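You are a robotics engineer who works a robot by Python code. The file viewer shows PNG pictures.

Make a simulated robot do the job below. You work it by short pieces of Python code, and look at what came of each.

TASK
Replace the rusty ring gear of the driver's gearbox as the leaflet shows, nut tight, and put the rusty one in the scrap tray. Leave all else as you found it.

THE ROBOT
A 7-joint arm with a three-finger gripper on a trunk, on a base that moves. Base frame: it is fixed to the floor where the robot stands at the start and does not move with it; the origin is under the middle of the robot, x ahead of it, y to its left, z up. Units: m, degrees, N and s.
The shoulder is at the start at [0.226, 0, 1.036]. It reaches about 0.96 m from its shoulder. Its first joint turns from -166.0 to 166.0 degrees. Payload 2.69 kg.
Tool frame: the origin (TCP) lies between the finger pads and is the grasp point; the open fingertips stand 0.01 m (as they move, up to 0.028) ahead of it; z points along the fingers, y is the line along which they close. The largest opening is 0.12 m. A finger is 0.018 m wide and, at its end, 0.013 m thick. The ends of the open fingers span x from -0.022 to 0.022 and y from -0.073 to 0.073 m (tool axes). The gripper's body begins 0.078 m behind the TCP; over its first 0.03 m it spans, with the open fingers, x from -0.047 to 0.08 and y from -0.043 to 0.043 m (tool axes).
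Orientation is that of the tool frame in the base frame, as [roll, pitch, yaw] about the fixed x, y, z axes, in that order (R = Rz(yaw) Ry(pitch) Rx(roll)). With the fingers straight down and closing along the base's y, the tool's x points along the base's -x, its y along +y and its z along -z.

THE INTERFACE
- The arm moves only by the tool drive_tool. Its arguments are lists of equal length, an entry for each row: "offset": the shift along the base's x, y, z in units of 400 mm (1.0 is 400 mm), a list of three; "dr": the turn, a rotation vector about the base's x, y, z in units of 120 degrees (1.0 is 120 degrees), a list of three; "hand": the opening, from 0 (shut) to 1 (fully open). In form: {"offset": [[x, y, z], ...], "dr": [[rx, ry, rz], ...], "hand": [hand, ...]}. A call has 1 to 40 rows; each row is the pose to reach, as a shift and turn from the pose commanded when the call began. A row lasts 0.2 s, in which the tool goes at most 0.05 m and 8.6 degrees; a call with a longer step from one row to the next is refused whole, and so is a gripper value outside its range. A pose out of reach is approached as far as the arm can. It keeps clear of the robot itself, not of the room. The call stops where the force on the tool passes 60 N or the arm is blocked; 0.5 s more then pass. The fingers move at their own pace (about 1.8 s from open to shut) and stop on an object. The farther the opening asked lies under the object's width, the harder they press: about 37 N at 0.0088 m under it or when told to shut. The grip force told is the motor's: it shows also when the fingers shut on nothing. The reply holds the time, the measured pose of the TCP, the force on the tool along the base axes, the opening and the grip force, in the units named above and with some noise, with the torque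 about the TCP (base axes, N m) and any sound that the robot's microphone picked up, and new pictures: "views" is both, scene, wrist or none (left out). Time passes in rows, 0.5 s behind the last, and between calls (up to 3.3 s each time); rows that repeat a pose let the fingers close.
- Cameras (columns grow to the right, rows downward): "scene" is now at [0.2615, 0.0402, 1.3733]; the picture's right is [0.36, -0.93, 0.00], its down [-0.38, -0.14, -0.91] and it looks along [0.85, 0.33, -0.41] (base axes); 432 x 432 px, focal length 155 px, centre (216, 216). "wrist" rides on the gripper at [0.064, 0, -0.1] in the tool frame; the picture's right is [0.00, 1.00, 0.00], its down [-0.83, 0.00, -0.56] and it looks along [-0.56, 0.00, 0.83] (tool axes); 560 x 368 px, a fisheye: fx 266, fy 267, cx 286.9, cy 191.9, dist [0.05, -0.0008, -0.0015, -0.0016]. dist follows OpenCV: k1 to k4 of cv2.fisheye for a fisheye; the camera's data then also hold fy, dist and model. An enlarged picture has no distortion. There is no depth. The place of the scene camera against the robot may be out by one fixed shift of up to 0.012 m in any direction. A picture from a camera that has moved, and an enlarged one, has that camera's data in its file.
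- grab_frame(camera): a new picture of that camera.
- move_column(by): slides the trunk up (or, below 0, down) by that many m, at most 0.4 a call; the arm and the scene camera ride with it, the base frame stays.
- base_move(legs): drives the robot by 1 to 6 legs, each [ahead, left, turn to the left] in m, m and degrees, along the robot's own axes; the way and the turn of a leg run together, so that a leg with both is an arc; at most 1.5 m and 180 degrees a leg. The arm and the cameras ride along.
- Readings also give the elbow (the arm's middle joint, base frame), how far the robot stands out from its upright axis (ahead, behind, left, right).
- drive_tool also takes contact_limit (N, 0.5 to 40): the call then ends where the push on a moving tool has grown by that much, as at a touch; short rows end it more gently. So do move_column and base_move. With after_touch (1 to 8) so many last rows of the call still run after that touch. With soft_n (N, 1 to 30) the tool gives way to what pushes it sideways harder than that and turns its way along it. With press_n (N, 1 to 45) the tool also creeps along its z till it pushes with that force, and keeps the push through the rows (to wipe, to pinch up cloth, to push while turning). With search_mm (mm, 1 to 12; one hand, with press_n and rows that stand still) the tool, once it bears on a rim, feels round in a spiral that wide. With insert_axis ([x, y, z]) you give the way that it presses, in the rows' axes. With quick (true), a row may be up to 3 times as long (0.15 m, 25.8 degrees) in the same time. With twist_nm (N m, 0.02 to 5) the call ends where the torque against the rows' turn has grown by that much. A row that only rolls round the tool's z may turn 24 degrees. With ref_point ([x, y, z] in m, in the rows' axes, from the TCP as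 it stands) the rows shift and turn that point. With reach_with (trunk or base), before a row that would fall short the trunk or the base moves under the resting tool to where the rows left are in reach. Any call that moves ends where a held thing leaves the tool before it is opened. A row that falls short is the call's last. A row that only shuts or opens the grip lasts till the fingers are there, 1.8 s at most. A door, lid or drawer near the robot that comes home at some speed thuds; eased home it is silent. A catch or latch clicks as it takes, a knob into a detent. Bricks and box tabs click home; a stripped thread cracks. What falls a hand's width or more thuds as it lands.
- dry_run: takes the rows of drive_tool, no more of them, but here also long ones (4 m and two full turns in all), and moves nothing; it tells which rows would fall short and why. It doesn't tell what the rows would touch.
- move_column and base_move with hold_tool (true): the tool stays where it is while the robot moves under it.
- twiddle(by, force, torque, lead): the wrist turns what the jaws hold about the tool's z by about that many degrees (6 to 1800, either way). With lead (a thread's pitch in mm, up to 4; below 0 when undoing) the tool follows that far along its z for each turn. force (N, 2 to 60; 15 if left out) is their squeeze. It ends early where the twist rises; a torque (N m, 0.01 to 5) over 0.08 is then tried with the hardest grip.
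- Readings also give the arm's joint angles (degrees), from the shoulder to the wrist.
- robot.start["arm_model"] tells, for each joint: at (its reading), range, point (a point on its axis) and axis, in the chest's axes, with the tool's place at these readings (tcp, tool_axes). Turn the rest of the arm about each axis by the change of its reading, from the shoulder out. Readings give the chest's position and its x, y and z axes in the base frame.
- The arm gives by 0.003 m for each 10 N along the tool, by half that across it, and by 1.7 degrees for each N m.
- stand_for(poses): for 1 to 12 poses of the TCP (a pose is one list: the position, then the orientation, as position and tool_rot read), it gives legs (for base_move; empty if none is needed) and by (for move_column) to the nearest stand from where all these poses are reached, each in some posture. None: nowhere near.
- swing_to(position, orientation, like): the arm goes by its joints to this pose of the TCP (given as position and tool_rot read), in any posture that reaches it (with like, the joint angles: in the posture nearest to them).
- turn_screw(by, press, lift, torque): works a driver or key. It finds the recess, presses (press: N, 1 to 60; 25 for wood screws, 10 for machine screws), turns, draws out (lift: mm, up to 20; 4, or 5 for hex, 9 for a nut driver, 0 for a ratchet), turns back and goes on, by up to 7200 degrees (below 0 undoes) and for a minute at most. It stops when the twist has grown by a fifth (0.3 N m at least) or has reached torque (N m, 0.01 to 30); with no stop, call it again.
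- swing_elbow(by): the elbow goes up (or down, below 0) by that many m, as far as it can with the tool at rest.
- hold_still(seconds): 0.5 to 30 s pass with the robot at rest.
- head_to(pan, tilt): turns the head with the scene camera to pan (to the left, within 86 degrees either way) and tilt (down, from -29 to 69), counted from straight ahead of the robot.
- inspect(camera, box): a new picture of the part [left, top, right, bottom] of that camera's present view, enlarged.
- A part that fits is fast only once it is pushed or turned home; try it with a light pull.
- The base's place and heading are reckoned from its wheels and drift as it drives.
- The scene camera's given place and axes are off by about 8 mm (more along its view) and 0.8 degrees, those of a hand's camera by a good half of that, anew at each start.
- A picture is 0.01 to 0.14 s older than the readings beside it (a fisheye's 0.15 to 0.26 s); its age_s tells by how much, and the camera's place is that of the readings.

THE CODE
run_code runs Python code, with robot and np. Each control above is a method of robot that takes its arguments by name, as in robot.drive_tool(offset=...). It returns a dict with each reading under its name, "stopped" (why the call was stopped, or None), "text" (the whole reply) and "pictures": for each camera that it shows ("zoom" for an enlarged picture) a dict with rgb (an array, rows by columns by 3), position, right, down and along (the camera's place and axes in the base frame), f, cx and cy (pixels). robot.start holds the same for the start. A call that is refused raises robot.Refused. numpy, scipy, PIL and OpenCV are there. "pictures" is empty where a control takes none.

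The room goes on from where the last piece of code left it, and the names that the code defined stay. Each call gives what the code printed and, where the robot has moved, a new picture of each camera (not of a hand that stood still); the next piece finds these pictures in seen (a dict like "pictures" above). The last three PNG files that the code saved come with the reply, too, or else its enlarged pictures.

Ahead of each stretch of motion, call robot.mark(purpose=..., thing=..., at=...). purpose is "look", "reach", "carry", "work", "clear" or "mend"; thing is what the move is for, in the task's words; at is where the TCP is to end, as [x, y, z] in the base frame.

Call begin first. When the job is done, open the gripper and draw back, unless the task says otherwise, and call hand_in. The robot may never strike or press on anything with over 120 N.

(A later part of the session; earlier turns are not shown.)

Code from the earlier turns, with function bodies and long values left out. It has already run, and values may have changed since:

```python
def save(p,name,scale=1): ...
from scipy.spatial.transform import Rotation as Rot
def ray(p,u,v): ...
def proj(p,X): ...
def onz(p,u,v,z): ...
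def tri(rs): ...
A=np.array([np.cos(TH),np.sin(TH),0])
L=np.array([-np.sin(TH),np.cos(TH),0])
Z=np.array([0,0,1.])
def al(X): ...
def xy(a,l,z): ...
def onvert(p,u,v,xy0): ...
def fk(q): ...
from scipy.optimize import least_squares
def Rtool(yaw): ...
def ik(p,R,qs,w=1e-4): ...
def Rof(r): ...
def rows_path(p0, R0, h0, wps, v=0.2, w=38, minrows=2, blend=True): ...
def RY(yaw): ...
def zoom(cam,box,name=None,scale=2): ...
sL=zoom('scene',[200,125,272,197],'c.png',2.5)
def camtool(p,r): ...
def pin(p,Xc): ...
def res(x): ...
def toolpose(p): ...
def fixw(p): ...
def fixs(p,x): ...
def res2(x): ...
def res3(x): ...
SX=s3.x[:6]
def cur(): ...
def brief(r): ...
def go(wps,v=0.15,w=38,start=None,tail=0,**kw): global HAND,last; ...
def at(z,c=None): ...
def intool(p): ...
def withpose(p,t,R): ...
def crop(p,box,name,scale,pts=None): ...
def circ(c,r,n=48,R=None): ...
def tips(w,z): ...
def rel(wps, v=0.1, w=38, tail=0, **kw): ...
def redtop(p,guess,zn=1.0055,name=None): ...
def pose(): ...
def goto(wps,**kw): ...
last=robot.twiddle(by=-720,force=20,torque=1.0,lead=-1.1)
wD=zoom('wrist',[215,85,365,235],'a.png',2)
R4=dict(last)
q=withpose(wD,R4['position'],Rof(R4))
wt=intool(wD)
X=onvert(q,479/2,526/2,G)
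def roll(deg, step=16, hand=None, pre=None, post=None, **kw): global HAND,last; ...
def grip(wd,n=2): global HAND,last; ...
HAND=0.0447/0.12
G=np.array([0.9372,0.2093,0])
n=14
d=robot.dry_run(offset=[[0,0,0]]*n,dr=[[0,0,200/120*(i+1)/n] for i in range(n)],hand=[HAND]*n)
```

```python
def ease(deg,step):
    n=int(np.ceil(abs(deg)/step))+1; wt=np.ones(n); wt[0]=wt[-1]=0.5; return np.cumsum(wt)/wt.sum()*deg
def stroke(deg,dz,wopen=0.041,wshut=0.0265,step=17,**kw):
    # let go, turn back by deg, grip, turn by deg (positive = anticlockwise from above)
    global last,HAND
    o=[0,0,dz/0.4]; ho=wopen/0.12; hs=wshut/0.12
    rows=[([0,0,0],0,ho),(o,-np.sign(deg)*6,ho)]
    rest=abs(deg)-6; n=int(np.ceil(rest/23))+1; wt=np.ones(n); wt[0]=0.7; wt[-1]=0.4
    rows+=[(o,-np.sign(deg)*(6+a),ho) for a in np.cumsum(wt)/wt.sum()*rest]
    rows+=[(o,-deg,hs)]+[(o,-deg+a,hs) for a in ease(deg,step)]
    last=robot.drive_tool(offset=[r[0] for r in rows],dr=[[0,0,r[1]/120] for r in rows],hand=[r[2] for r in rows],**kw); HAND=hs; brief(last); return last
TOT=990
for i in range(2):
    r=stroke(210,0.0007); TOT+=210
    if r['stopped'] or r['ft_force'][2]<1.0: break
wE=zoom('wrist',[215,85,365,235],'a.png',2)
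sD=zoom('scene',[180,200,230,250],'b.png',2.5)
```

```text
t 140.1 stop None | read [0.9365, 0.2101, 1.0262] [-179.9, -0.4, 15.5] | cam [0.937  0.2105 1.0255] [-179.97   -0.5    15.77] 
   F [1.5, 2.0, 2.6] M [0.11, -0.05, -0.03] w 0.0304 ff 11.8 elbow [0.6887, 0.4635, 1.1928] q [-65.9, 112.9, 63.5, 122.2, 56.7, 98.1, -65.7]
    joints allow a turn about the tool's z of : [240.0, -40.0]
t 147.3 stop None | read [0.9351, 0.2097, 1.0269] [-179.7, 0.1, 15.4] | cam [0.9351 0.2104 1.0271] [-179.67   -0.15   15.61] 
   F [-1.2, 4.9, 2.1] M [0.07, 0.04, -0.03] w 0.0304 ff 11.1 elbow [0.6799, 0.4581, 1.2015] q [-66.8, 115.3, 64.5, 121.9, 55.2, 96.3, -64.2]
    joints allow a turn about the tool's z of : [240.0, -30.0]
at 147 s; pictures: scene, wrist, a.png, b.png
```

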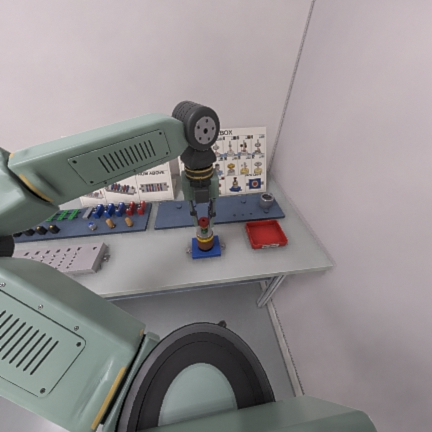

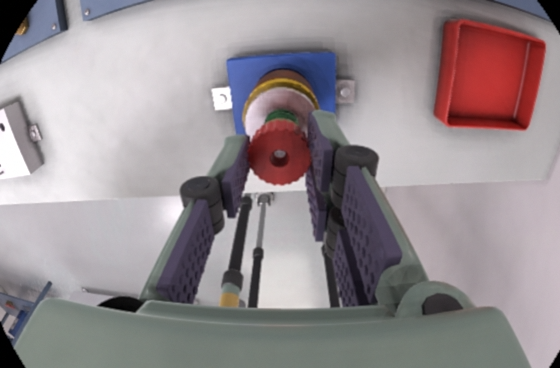

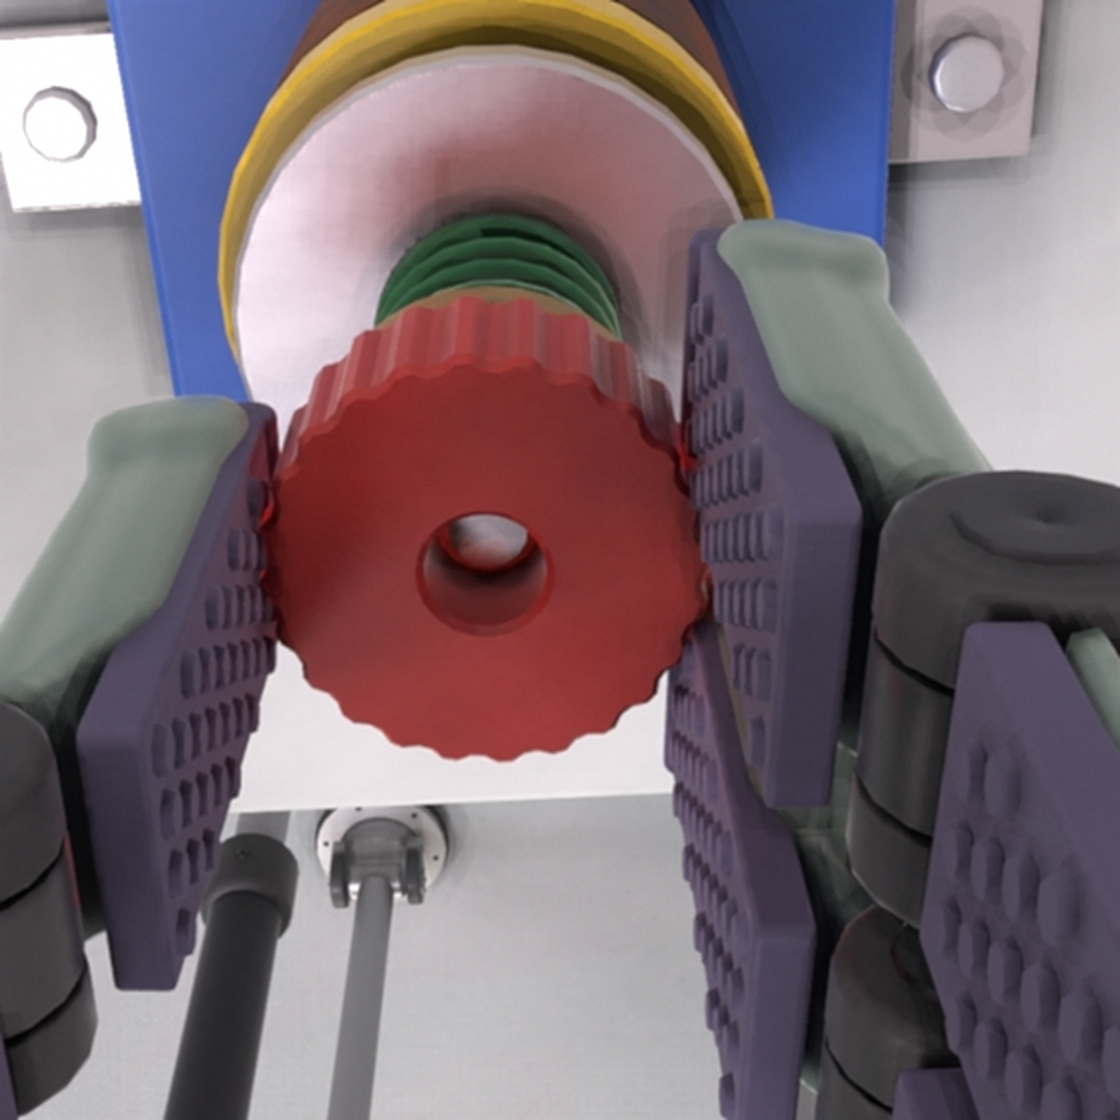

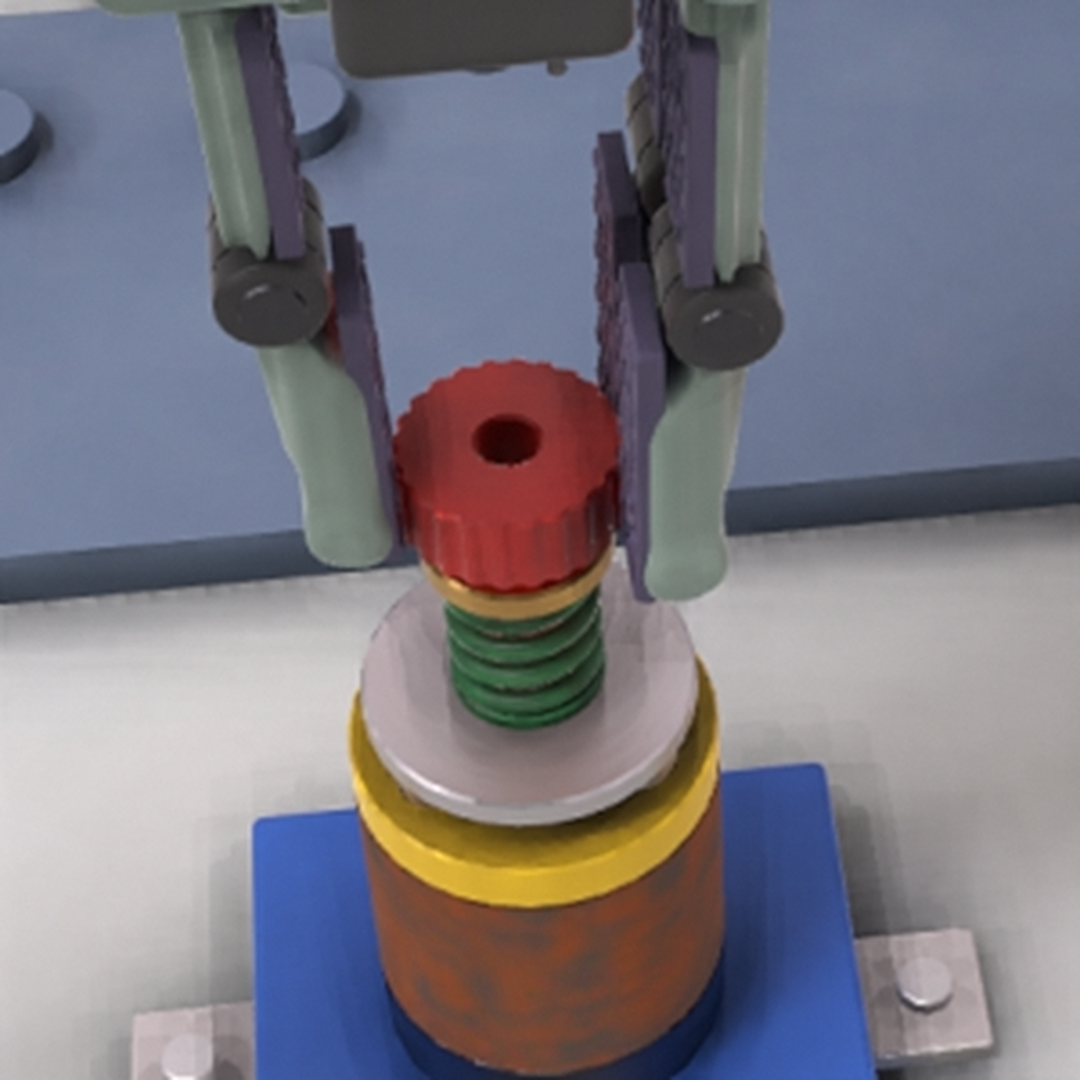

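```python
def stroke(deg,d,wopen=0.041,wshut=0.0265,step=17,tail=0,**kw):
    global last,HAND
    o=(np.array(d)/0.4).tolist(); ho=wopen/0.12; hs=wshut/0.12
    rows=[([0,0,0],0,ho),(o,-np.sign(deg)*6,ho)]
    rest=abs(deg)-6; n=int(np.ceil(rest/21))+1; wt=np.ones(n); wt[0]=0.7; wt[-1]=0.4
    rows+=[(o,-np.sign(deg)*(6+a),ho) for a in np.cumsum(wt)/wt.sum()*rest]
    rows+=[(o,-deg,hs)]+[(o,-deg+a,hs) for a in ease(deg,step)]
    rows+=[rows[-1]]*tail
    last=robot.drive_tool(offset=[r[0] for r in rows],dr=[[0,0,r[1]/120] for r in rows],hand=[r[2] for r in rows],**kw); HAND=hs; brief(last); return last
r=stroke(210,[0.0006,0.0005,0.0007]); TOT+=210
wE=zoom('wrist',[215,85,365,235],'a.png',2)
sD=zoom('scene',[180,200,230,250],'b.png',2.5)
```

```text
t 154.6 stop None | read [0.9376, 0.2095, 1.027] [179.8, 0.0, 15.3] | cam [0.9365 0.21   1.0262] [179.84  -0.26  15.58] 
   F [-1.3, -0.4, 3.1] M [-0.02, 0.02, 0.0] w 0.0294 ff 9.9 elbow [0.687, 0.4624, 1.1941] q [-66.0, 113.1, 63.8, 122.0, 56.4, 97.7, -65.1]
    joints allow a turn about the tool's z of : [240.0, -30.0]
at 155 s; pictures: scene, wrist, a.png, b.png
```

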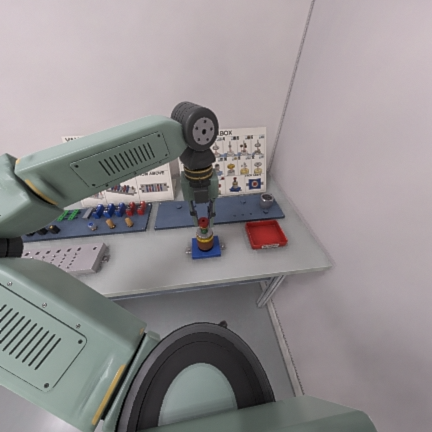

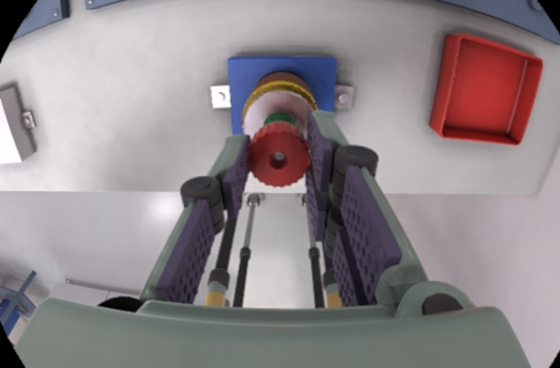

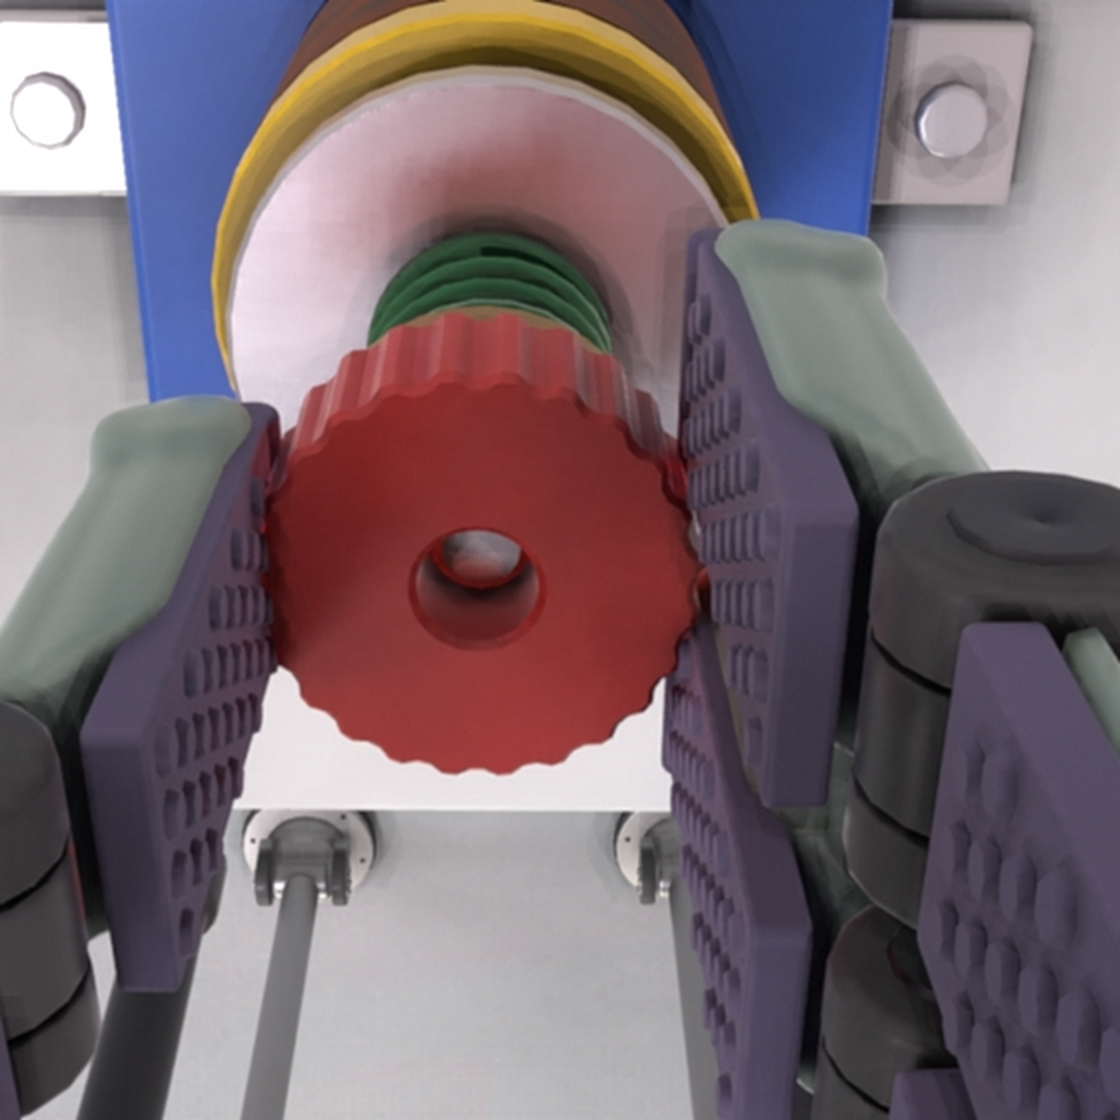

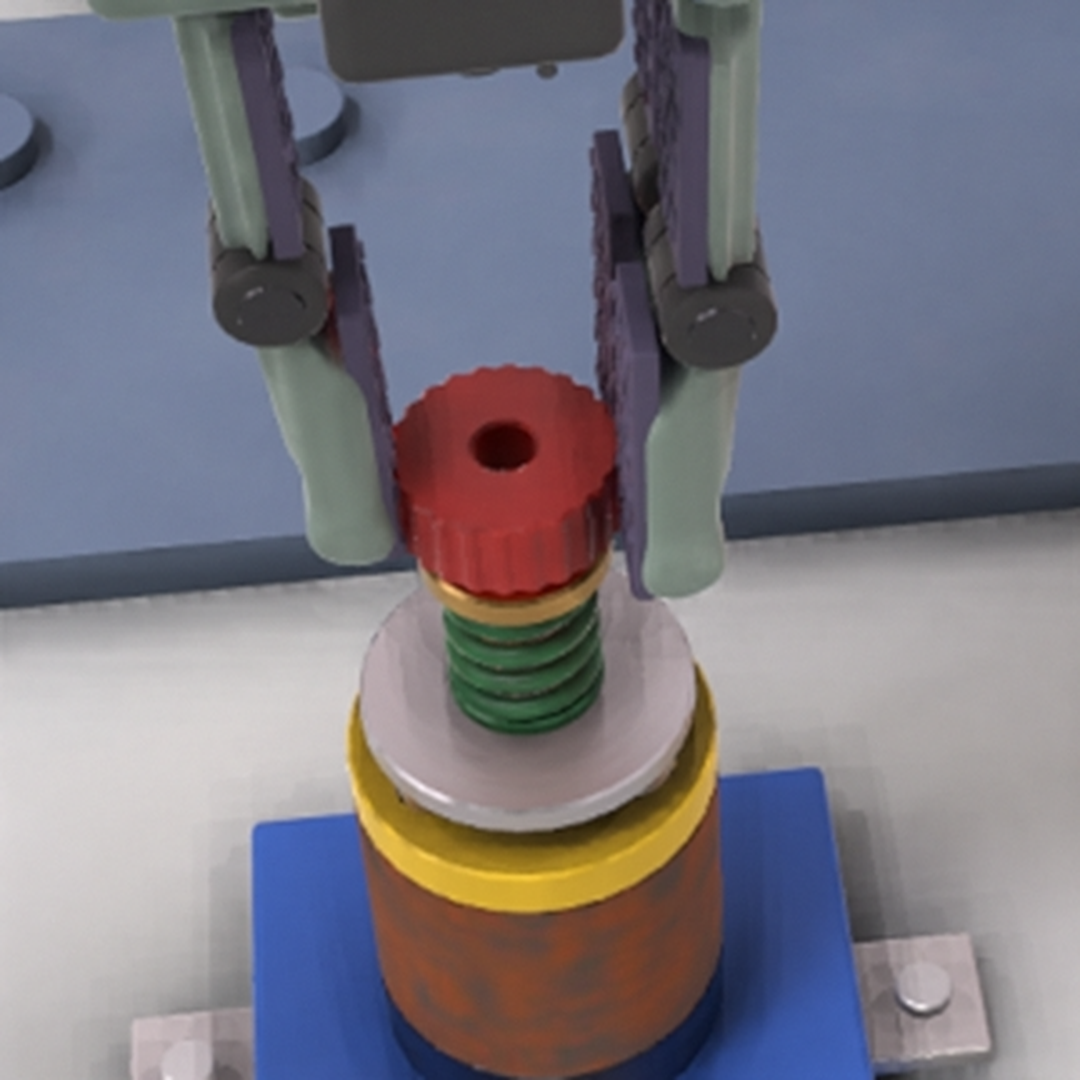

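```python
wN0=wE; RN0=dict(last)
robot.mark(purpose='carry',thing='nut',at=at(1.042).tolist())
rel([((0,0,0.015),0,HAND)],v=0.02,contact_limit=7)
wE=zoom('wrist',[215,85,365,235],'a.png',2)
sD=zoom('scene',[180,200,230,250],'b.png',2.5)
```

```text
t 156.1 stop None | read [0.937, 0.21, 1.0416] [179.8, -0.1, 15.3] | cam [0.9363 0.2099 1.04  ] [179.79  -0.24  15.52] 
   F [-0.7, 0.0, 0.0] M [0.03, -0.01, 0.01] w 0.0294 ff 9.1 elbow [0.6882, 0.4595, 1.2006] q [-65.9, 114.1, 62.4, 120.5, 55.0, 98.8, -64.8]
    joints allow a turn about the tool's z of : [240.0, -30.0]
at 156 s; pictures: scene, wrist, a.png, b.png
```

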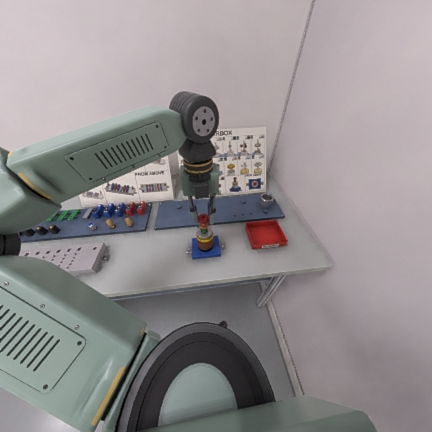

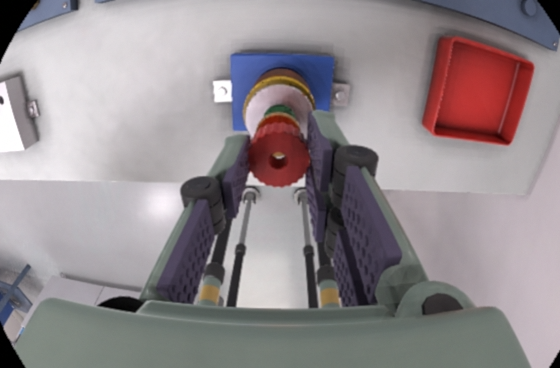

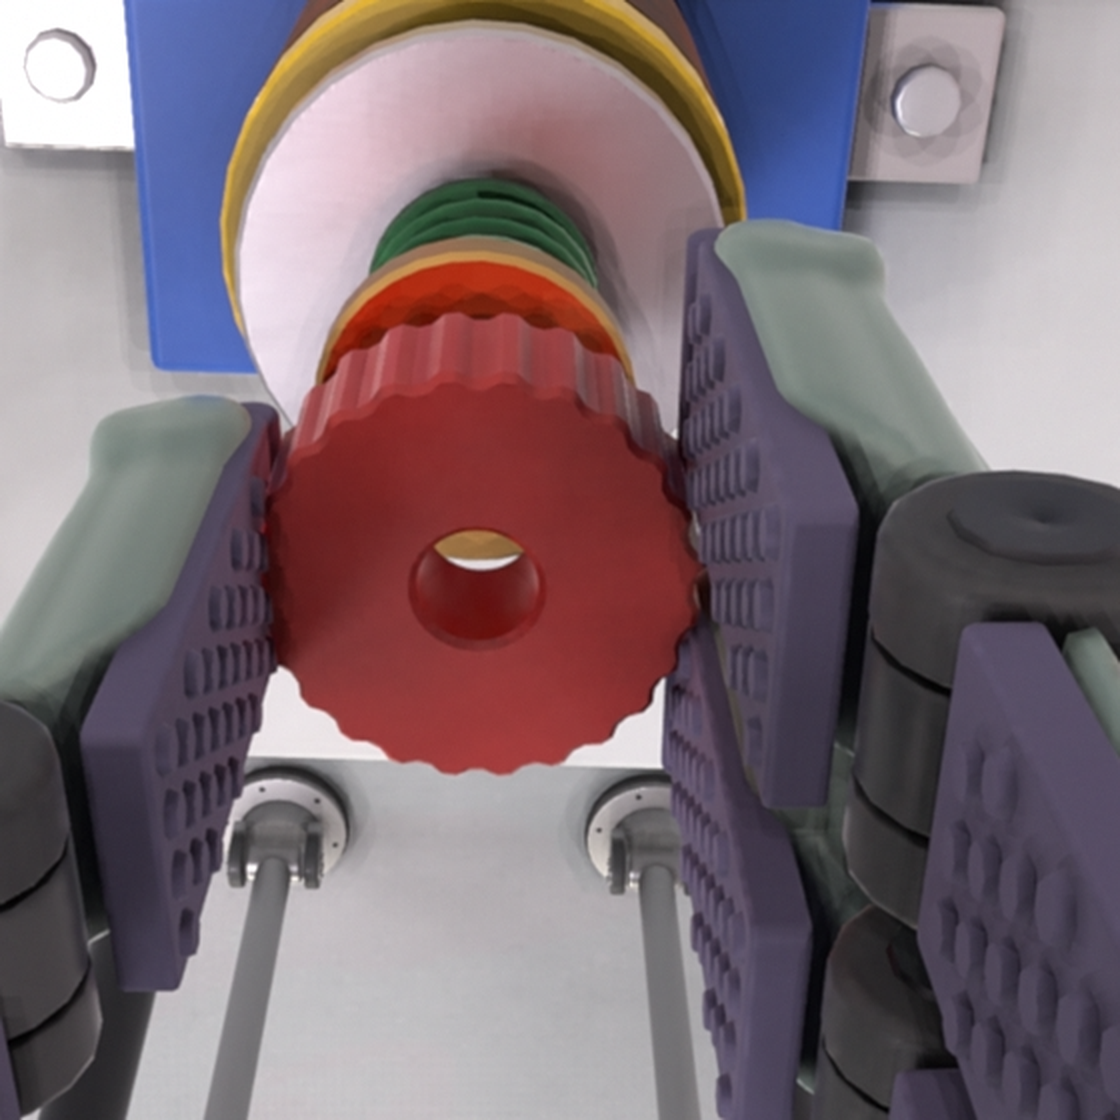

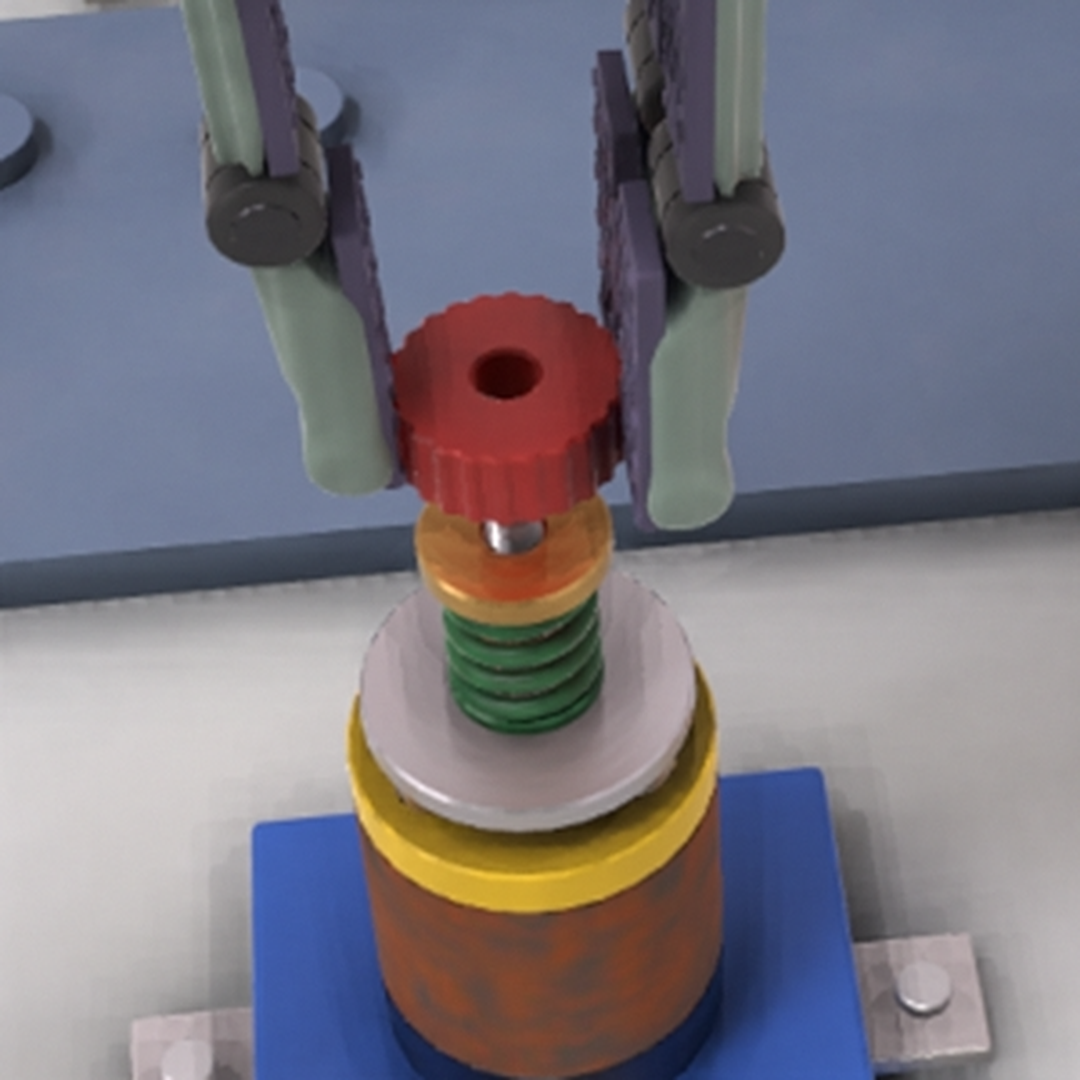

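```python
sLf=fixs(sL,SX)
b=onz(sLf,990/2.5,997/2.5,0.866); o,d=ray(sLf,999/2.5,22/2.5); tt=((b-o)@L)/(d@L); print('leaflet',al(b),al(o+tt*d))
wN1=wE
PN=xy(1.105,0.085,0); ZM=0.878
RD=RY(13.6)
robot.mark(purpose='carry',thing='nut',at=at(ZM+0.028,PN).tolist())
goto([(at(1.047,G+0.25*(PN-G)),RD,HAND),(at(1.01,G+0.65*(PN-G)),RD,HAND),(at(0.95,G+0.96*(PN-G)),RD,HAND),(at(ZM+0.028+0.012,PN),RD,HAND)],v=0.16)
wE=zoom('wrist',[215,85,365,235],'a.png',2)
sD=zoom('scene',[160,185,210,235],'b.png',2.5)
```

```text
leaflet [ 1.2589 -0.3568  0.866 ] [ 1.4109 -0.3568  1.1251]
t 159.1 stop None | read [1.0516, 0.3481, 0.9167] [-179.8, 0.0, 13.4] | cam [1.0503 0.3478 0.92  ] [-179.92   -0.02   13.75] 
   F [-0.2, -0.8, -0.1] M [0.01, 0.02, -0.01] w 0.0294 ff 9.7 elbow [0.7172, 0.481, 1.1167] q [-62.1, 102.1, 82.8, 101.9, 76.8, 94.5, -40.5]
    joints allow a turn about the tool's z of : [210.0, -140.0]
at 159 s; pictures: scene, wrist, a.png, b.png
```

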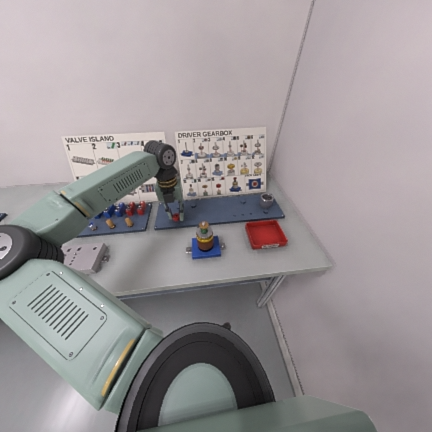

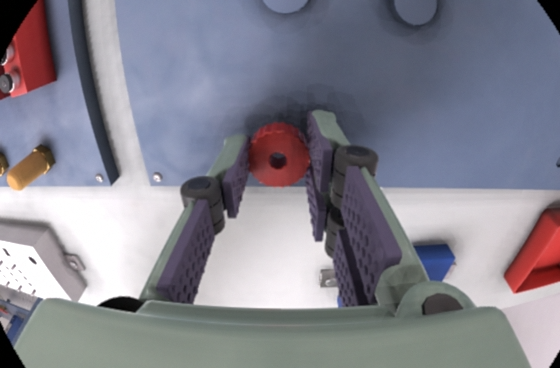

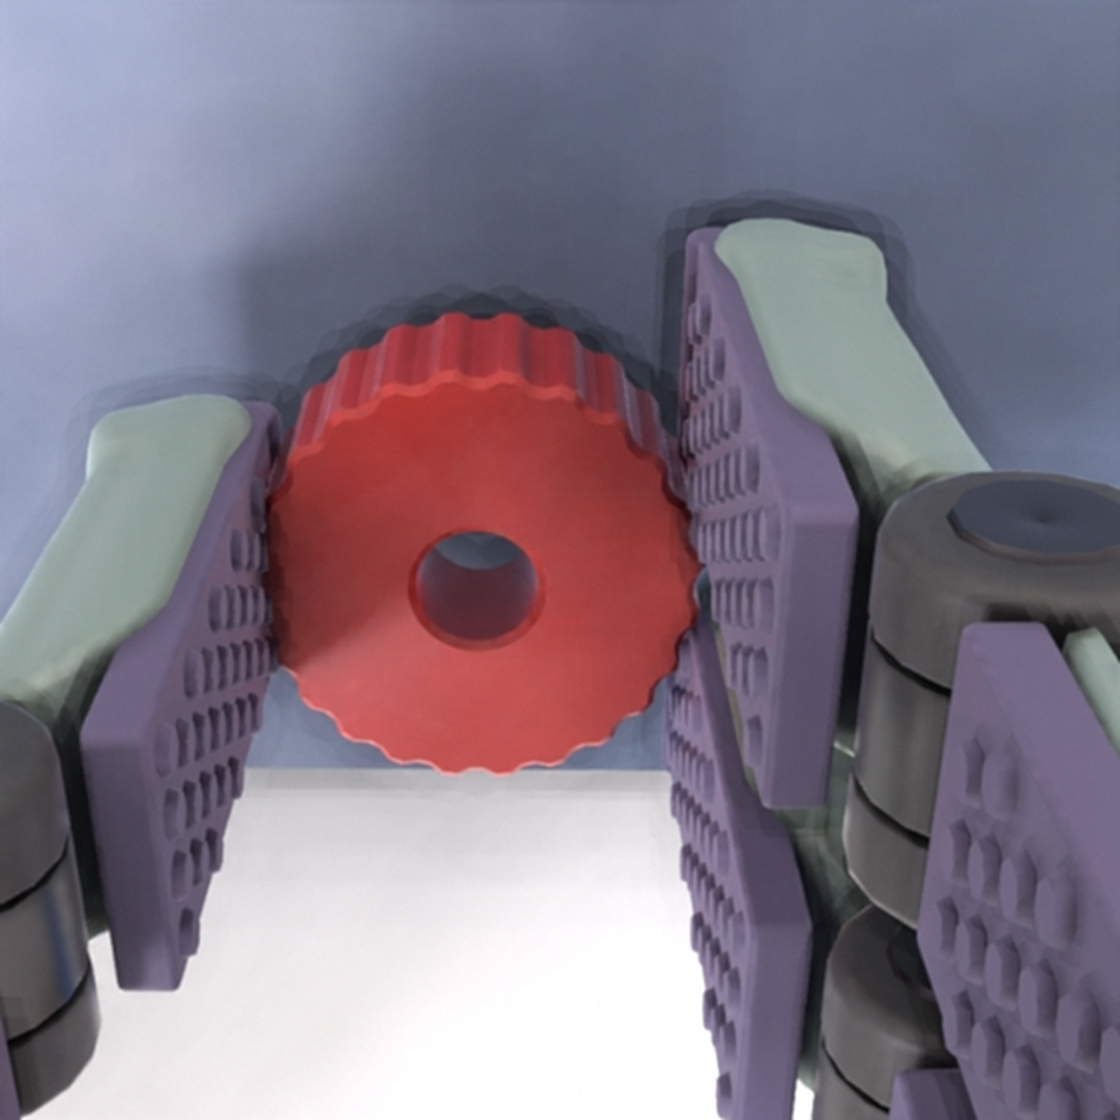

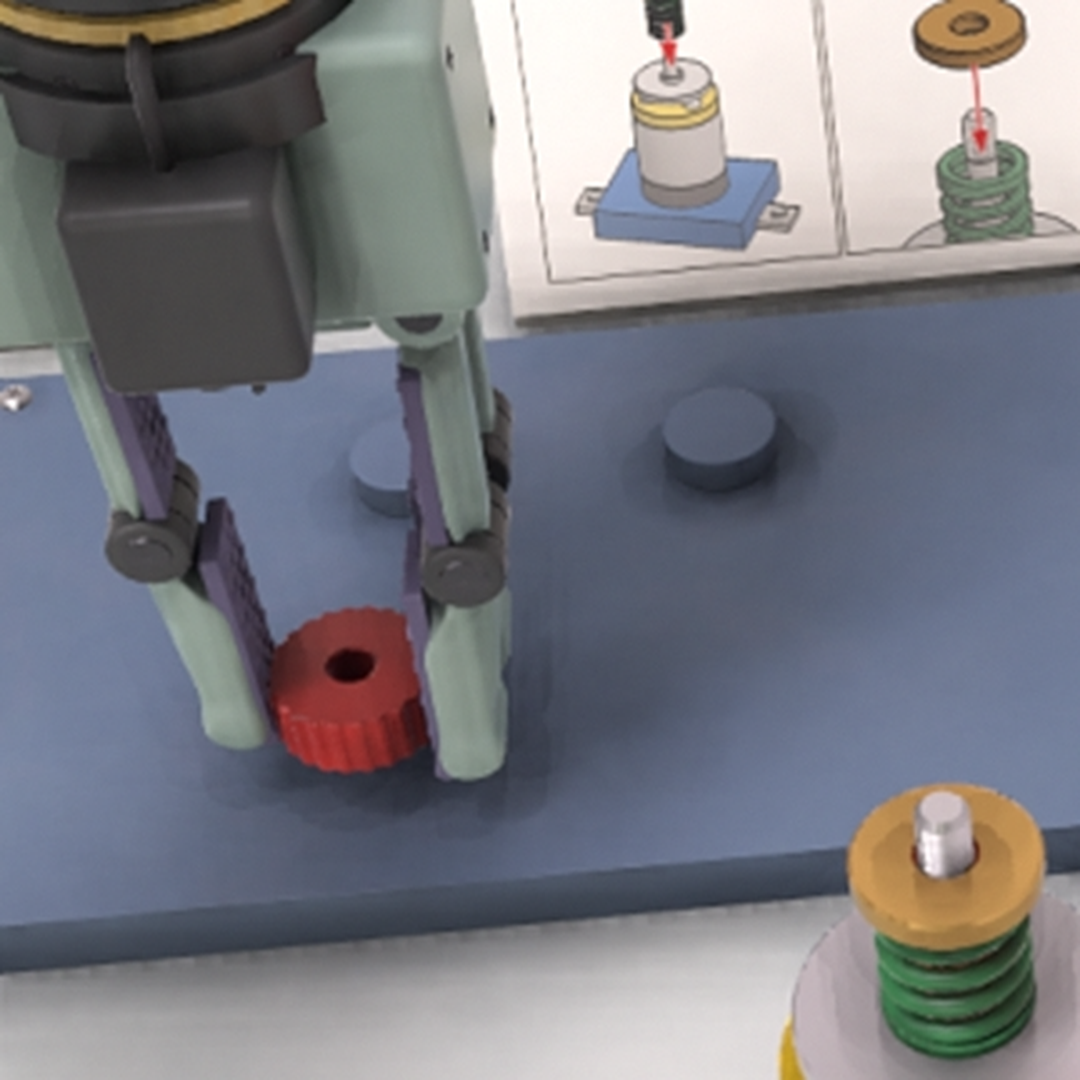

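```python
rel([((0,0,-0.018),0,HAND)],v=0.012,contact_limit=3)
RNplace=dict(last)
wE=zoom('wrist',[215,85,365,235]); wN2=wE
sD=zoom('scene',[185,210,221,246],'b.png',2.5)
print(sD['position'],last['chest position'])
```

```text
t 161.8 stop stopped in row 10: the force on the tool changed by as much as was asked; the commanded pose now lies on the row's line, as far along as the tool got | read [1.0528, 0.3503, 0.904] [-179.8, 0.0, 13.4] | cam [1.0523 0.3508 0.9049] [-179.91   -0.1    13.67] 
   F [-0.4, 0.3, 0.8] M [-0.02, -0.04, -0.04] w 0.0294 ff 9.8 elbow [0.715, 0.4779, 1.1096] q [-62.1, 101.2, 84.1, 102.1, 77.9, 93.5, -40.4]
    joints allow a turn about the tool's z of : [210.0, -140.0]
    stopped in row 10 : the force on the tool changed by as much as was asked; the commanded pose now lies on the row's line, as far along as the tool got
[0.6272 0.1408 1.3362] [0.5015, 0.1237, 1.0372]
at 162 s; pictures: scene, wrist, b.png
```

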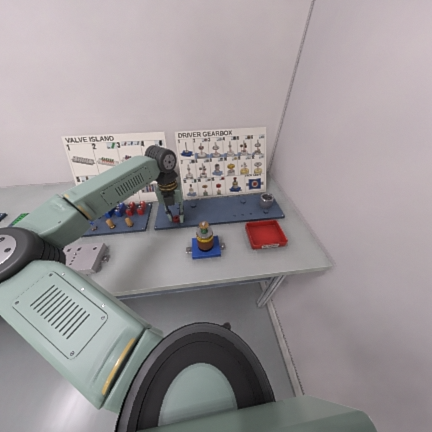

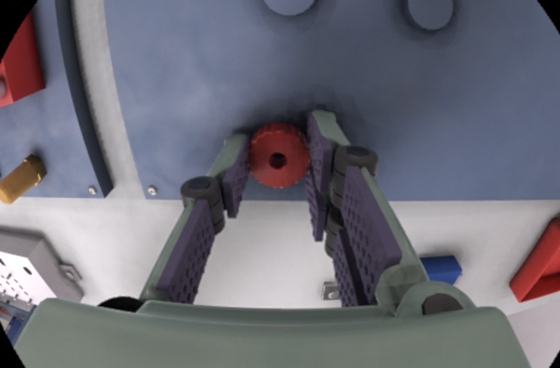

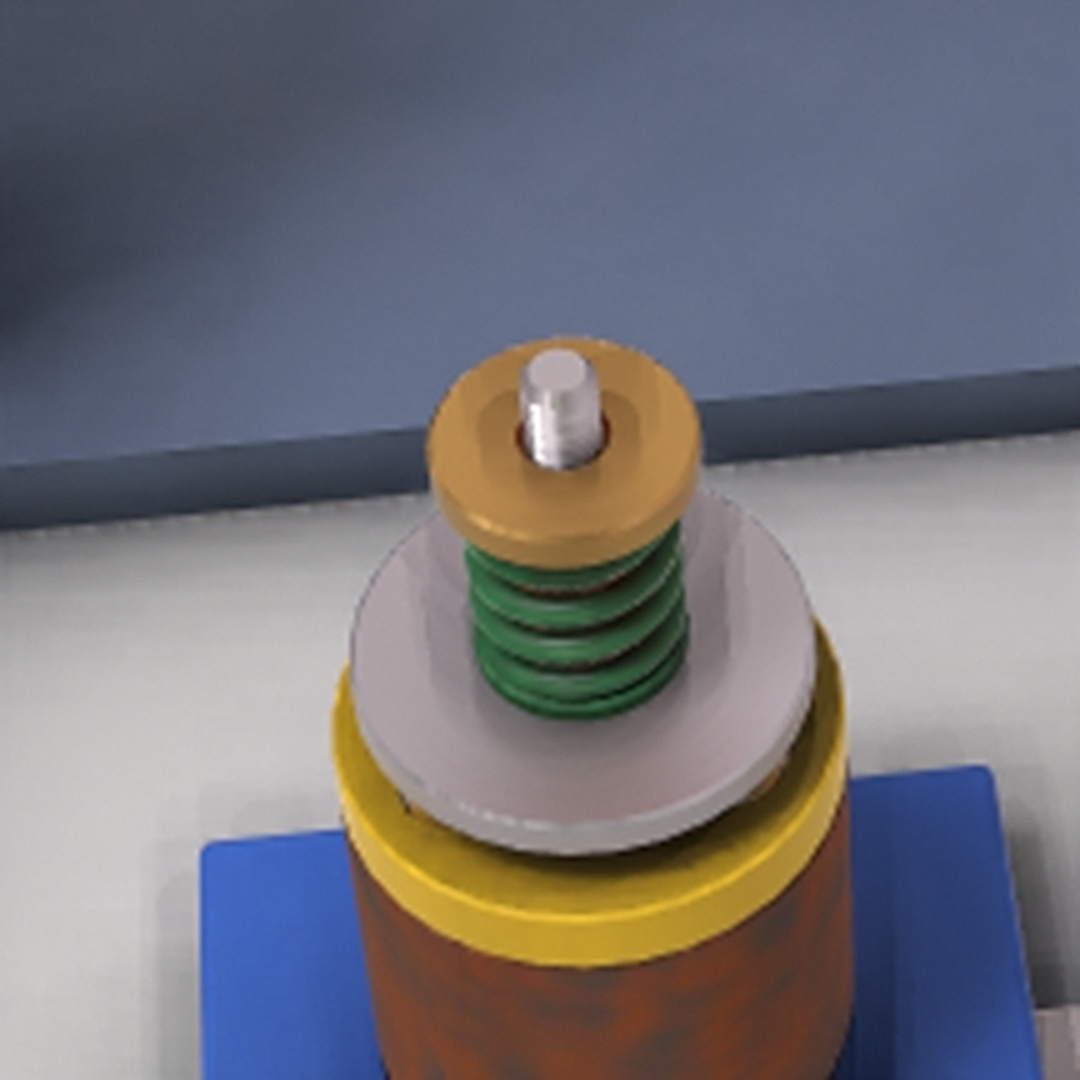

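```python
q=fixs(sD,SX); G=np.array([0.937,0.2099,0])
dc=q['position']-G; dc[2]=0; dc/=np.linalg.norm(dc)
print('shaft top',onvert(q,558/2.5,370/2.5,G),'washer top',onvert(q,563/2.5,434/2.5,G))
print('dia',np.linalg.norm(onvert(q,427/2.5,452/2.5,G)-onvert(q,703/2.5,432/2.5,G)), 'shaft',np.linalg.norm(onvert(q,521/2.5,410/2.5,G)-onvert(q,601/2.5,405/2.5,G)),'hole',np.linalg.norm(onvert(q,515/2.5,437/2.5,G)-onvert(q,610/2.5,431/2.5,G)))
for n,r_,(u,v) in [('washer top',.0138,(570,535)),('washer bot',.0138,(572,570)),('spring bot',.011,(584,720)),('plate top',.0245,(592,825)),('plate bot',.0245,(593,855)),('yel top',.0275,(598,915)),('yel bot',.0275,(600,967))]:
    print(n,onvert(q,u/2.5,v/2.5,G+dc*r_))
```

```text
shaft top [0.937  0.2099 1.0029] washer top [0.937  0.21   0.9935]
dia 0.027715397606114276 shaft 0.007982499439077119 hole 0.009535558450863318
washer top [0.9235 0.207  0.9939]
washer bot [0.9235 0.2071 0.9886]
spring bot [0.9261 0.208  0.9615]
plate top [0.913  0.2049 0.9613]
plate bot [0.9129 0.2051 0.9563]
yel top [0.91   0.2045 0.9501]
yel bot [0.9099 0.2048 0.9412]
at 162 s; pictures: none, as the robot has not moved
```

```python
robot.mark(purpose='clear',thing='nut',at=at(0.93,PN).tolist())
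grip(0.042,n=1)
wNrel=zoom('wrist',[215,85,365,235])
p,_=pose()
robot.mark(purpose='reach',thing='washer',at=at(1.014).tolist())
goto([(at(0.945,p),RD,HAND),(at(1.02,p+0.4*(G-p)),RD,HAND),(at(1.048,p+0.8*(G-p)),RD,HAND),(at(1.042),RD,HAND),(at(1.0145),RD,HAND)],v=0.15)
wE=zoom('wrist',[215,85,365,235],'a.png',2)
sD=zoom('scene',[180,200,230,250],'b.png',2.5)
```

```text
t 163.1 stop None | read [1.0523, 0.3499, 0.904] [-179.8, 0.0, 13.4] | cam [1.0514 0.3497 0.9026] [-179.89   -0.11   13.67] 
   F [0.0, 0.4, 0.6] M [0.01, 0.0, 0.0] w 0.0422 ff 0.0 elbow [0.715, 0.4779, 1.1096] q [-62.1, 101.1, 84.2, 102.2, 78.0, 93.4, -40.4]
    mean force : [0.13, 0.2, -0.17]
    joints allow a turn about the tool's z of : [210.0, -140.0]
t 166.0 stop None | read [0.9346, 0.2089, 1.0141] [-179.7, 0.0, 13.9] | cam [0.9352 0.209  1.0156] [-179.78   -0.29   14.19] 
   F [-0.3, -0.5, 0.2] M [-0.01, -0.02, -0.01] w 0.0422 ff 0.1 elbow [0.6825, 0.4619, 1.1949] q [-66.5, 113.5, 65.3, 123.5, 57.1, 95.8, -63.8]
    joints allow a turn about the tool's z of : [240.0, -30.0]
at 166 s; pictures: scene, wrist, a.png, b.png
```

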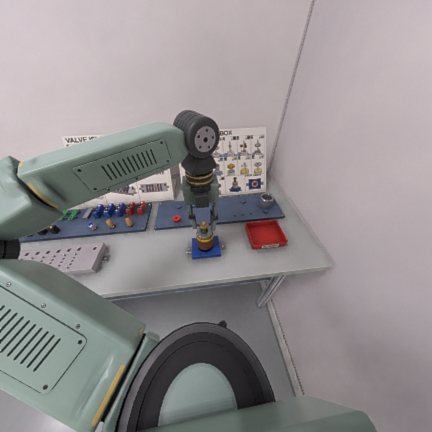

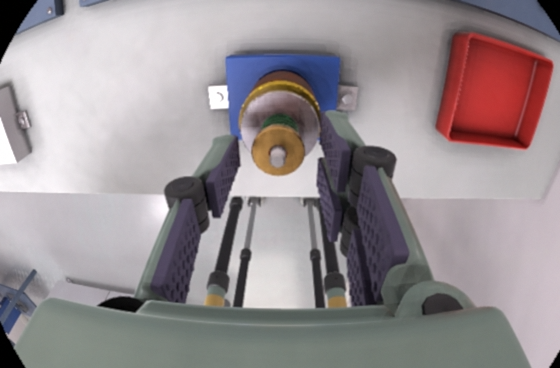

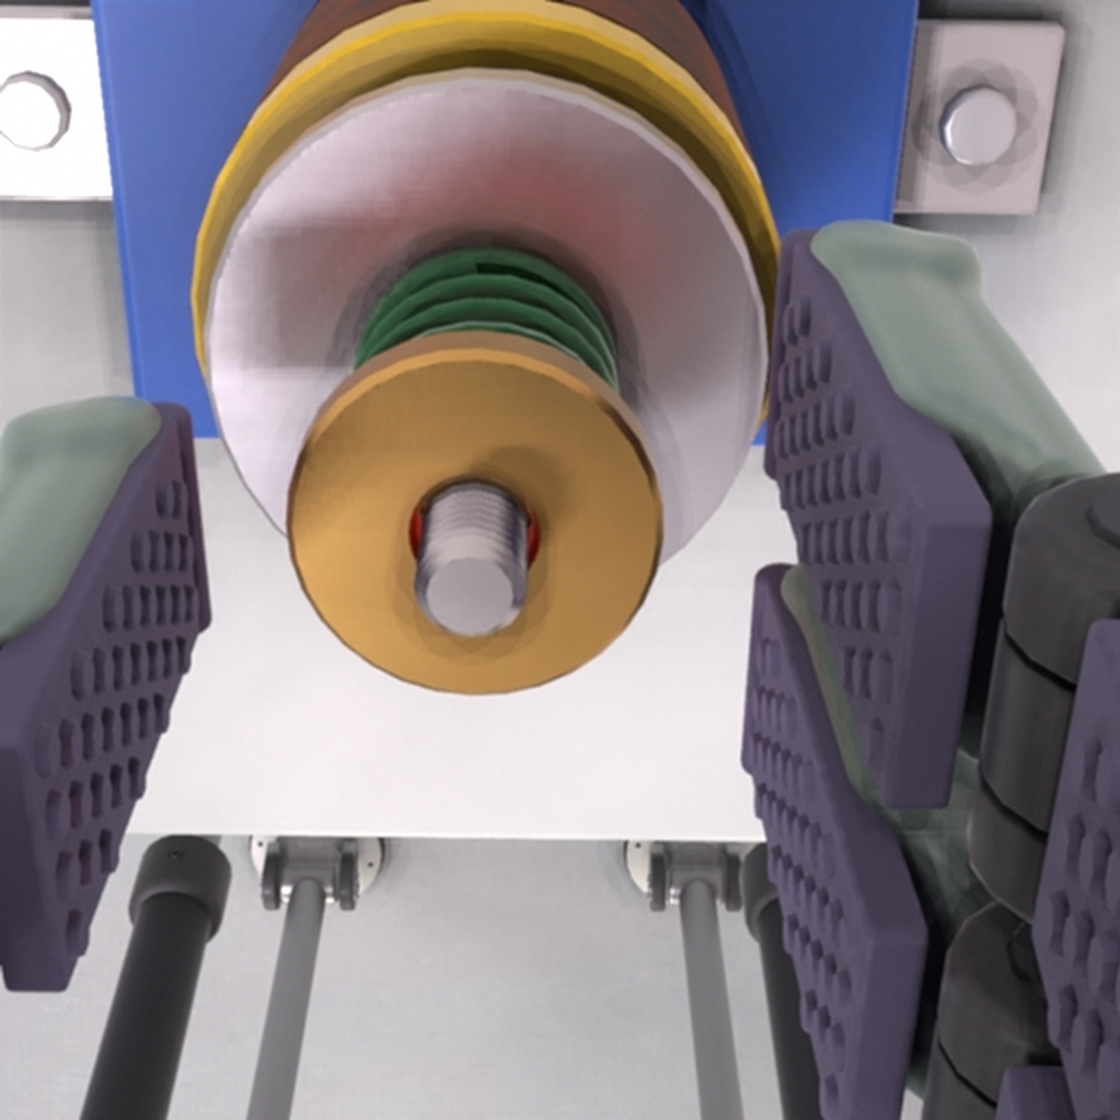

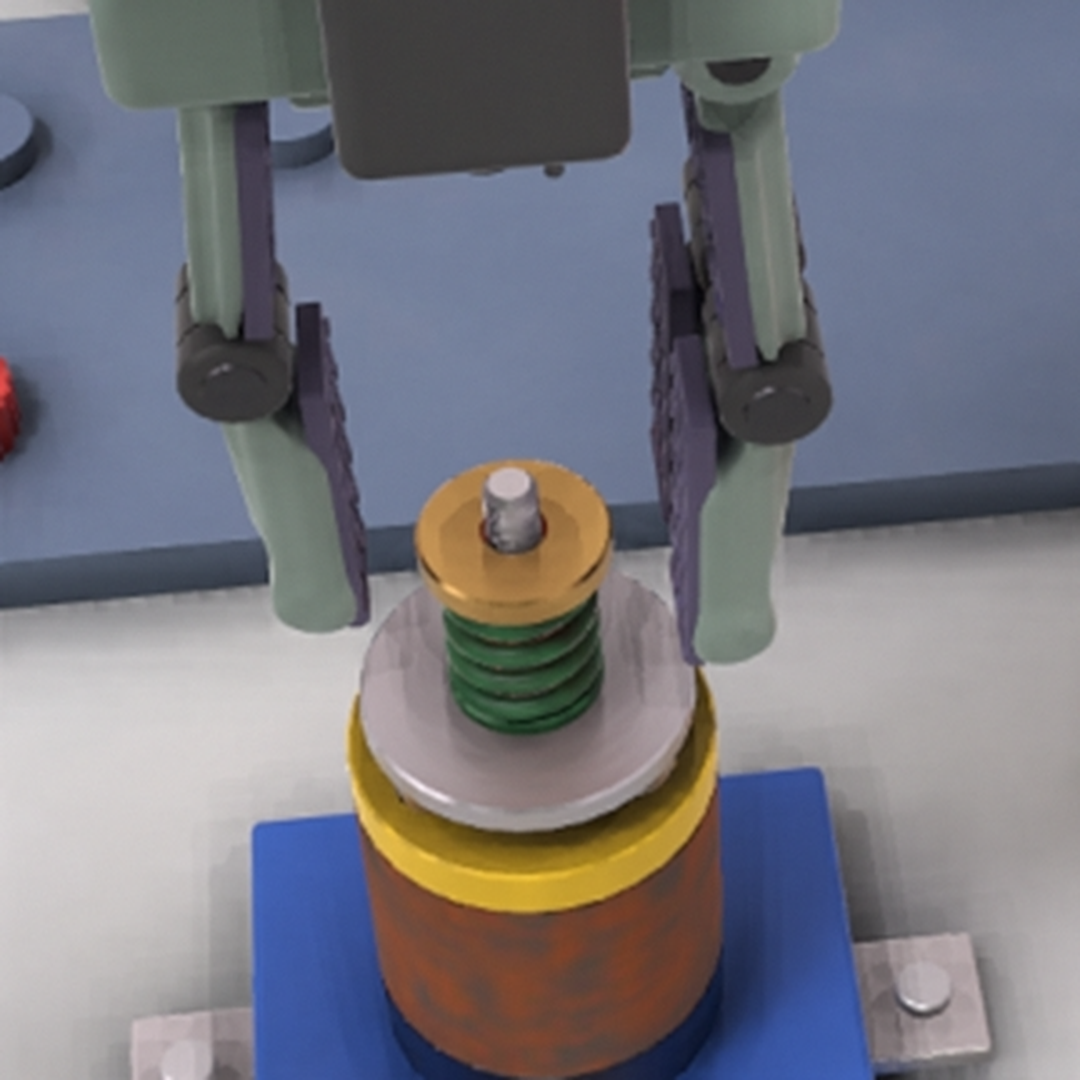

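```python
def fitcirc(p,pts,r=None,z=None,x0=(0,0,0.02,0.014)):
    # p: picture in the tool frame; pts: pixels on a level circle
    pts=np.array(pts,float)
    def f(x):
        zz=x[2] if z is None else z; rr=x[3] if r is None else r
        P=np.array([onz(p,u,v,zz) for u,v in pts]); 
        return np.r_[(np.hypot(P[:,0]-x[0],P[:,1]-x[1])-rr)*1000,(x[2]-zz),(x[3]-rr)]
    s=least_squares(f,x0,x_scale=0.001); return s.x,np.abs(f(s.x)).max()
wt=intool(wE)
pts=np.array([(288,525),(662,520),(480,695),(475,348),(335,640),(622,640)])/2
for z in [0.019,0.021,0.023]: print(fitcirc(wt,pts,z=z),onz(wt,471/2,596/2,z-0.0094))
```

```text
(array([ 0.0028, -0.0001,  0.019 ,  0.0135]), np.float64(0.228994838156785)) [ 0.0026 -0.0002  0.0096]
(array([ 0.0019, -0.0002,  0.021 ,  0.0138]), np.float64(0.23277603524759527)) [ 0.0016 -0.0002  0.0116]
(array([ 0.0009, -0.0003,  0.023 ,  0.014 ]), np.float64(0.23655732262042006)) [ 0.0005 -0.0003  0.0136]
at 166 s; pictures: none, as the robot has not moved
```

```python
CMD=np.array([0.9353,0.2093,1.0143]); RCMD=Rot.from_euler('xyz',[-179.85,0,13.75],degrees=True)
def upd(p,R,r,k=0.35):
    global CMD,RCMD
    rp=np.array(r['position']); rR=Rof(r)
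    if r['stopped']: CMD=np.array([p[0],p[1],rp[2]]); CMD[:2]+=k*(rp-p)[:2]; RCMD=rR; return
    if np.linalg.norm(r['ft_force'])>2.5: k=0
    CMD=np.array(p)+k*(rp-np.array(p)); RCMD=Rot.from_rotvec(k*(rR*R.inv()).as_rotvec())*R
def mv(wps,**kw):
    r=go(wps,start=(CMD.copy(),RCMD),**kw); upd(np.array(wps[-1][0],float),wps[-1][1],r); return r
def sh(d,hand=None,**kw):
    return mv([(CMD+np.array(d),RCMD,HAND if hand is None else hand)],**kw)
def H(w): return w/0.12
robot.mark(purpose='reach',thing='washer',at=at(1.0145).tolist())
sh(0.0015*A+0.0002*L+0.0002*Z,H(0.033))
grip(0.0225)
wW0=zoom('wrist',[215,85,365,235],'a.png',2); RW0=dict(last); CW0=CMD.copy()
```

```text
t 166.8 stop None | read [0.9365, 0.2106, 1.0153] [-179.7, 0.0, 13.9] | cam [0.9359 0.21   1.0149] [-179.84   -0.34   14.19] 
   F [0.9, 0.2, -0.5] M [-0.02, 0.0, -0.01] w 0.0334 ff 0.4 elbow [0.6825, 0.4619, 1.1949] q [-66.5, 113.4, 65.4, 123.3, 57.2, 95.8, -63.6]
    joints allow a turn about the tool's z of : [240.0, -30.0]
t 167.5 stop None | read [0.9376, 0.2118, 1.0148] [-179.7, 0.0, 13.9] | cam [0.9372 0.2109 1.0144] [-179.8    -0.17   14.18] 
   F [-0.4, -0.3, -0.6] M [-0.01, 0.04, -0.01] w 0.0269 ff 13.5 elbow [0.6834, 0.4624, 1.1974] q [-66.4, 113.5, 65.5, 123.2, 57.2, 95.8, -63.5]
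    mean force : [-0.07, -0.02, -0.16]
    joints allow a turn about the tool's z of : [240.0, -30.0]
at 168 s; pictures: scene, wrist, a.png
```

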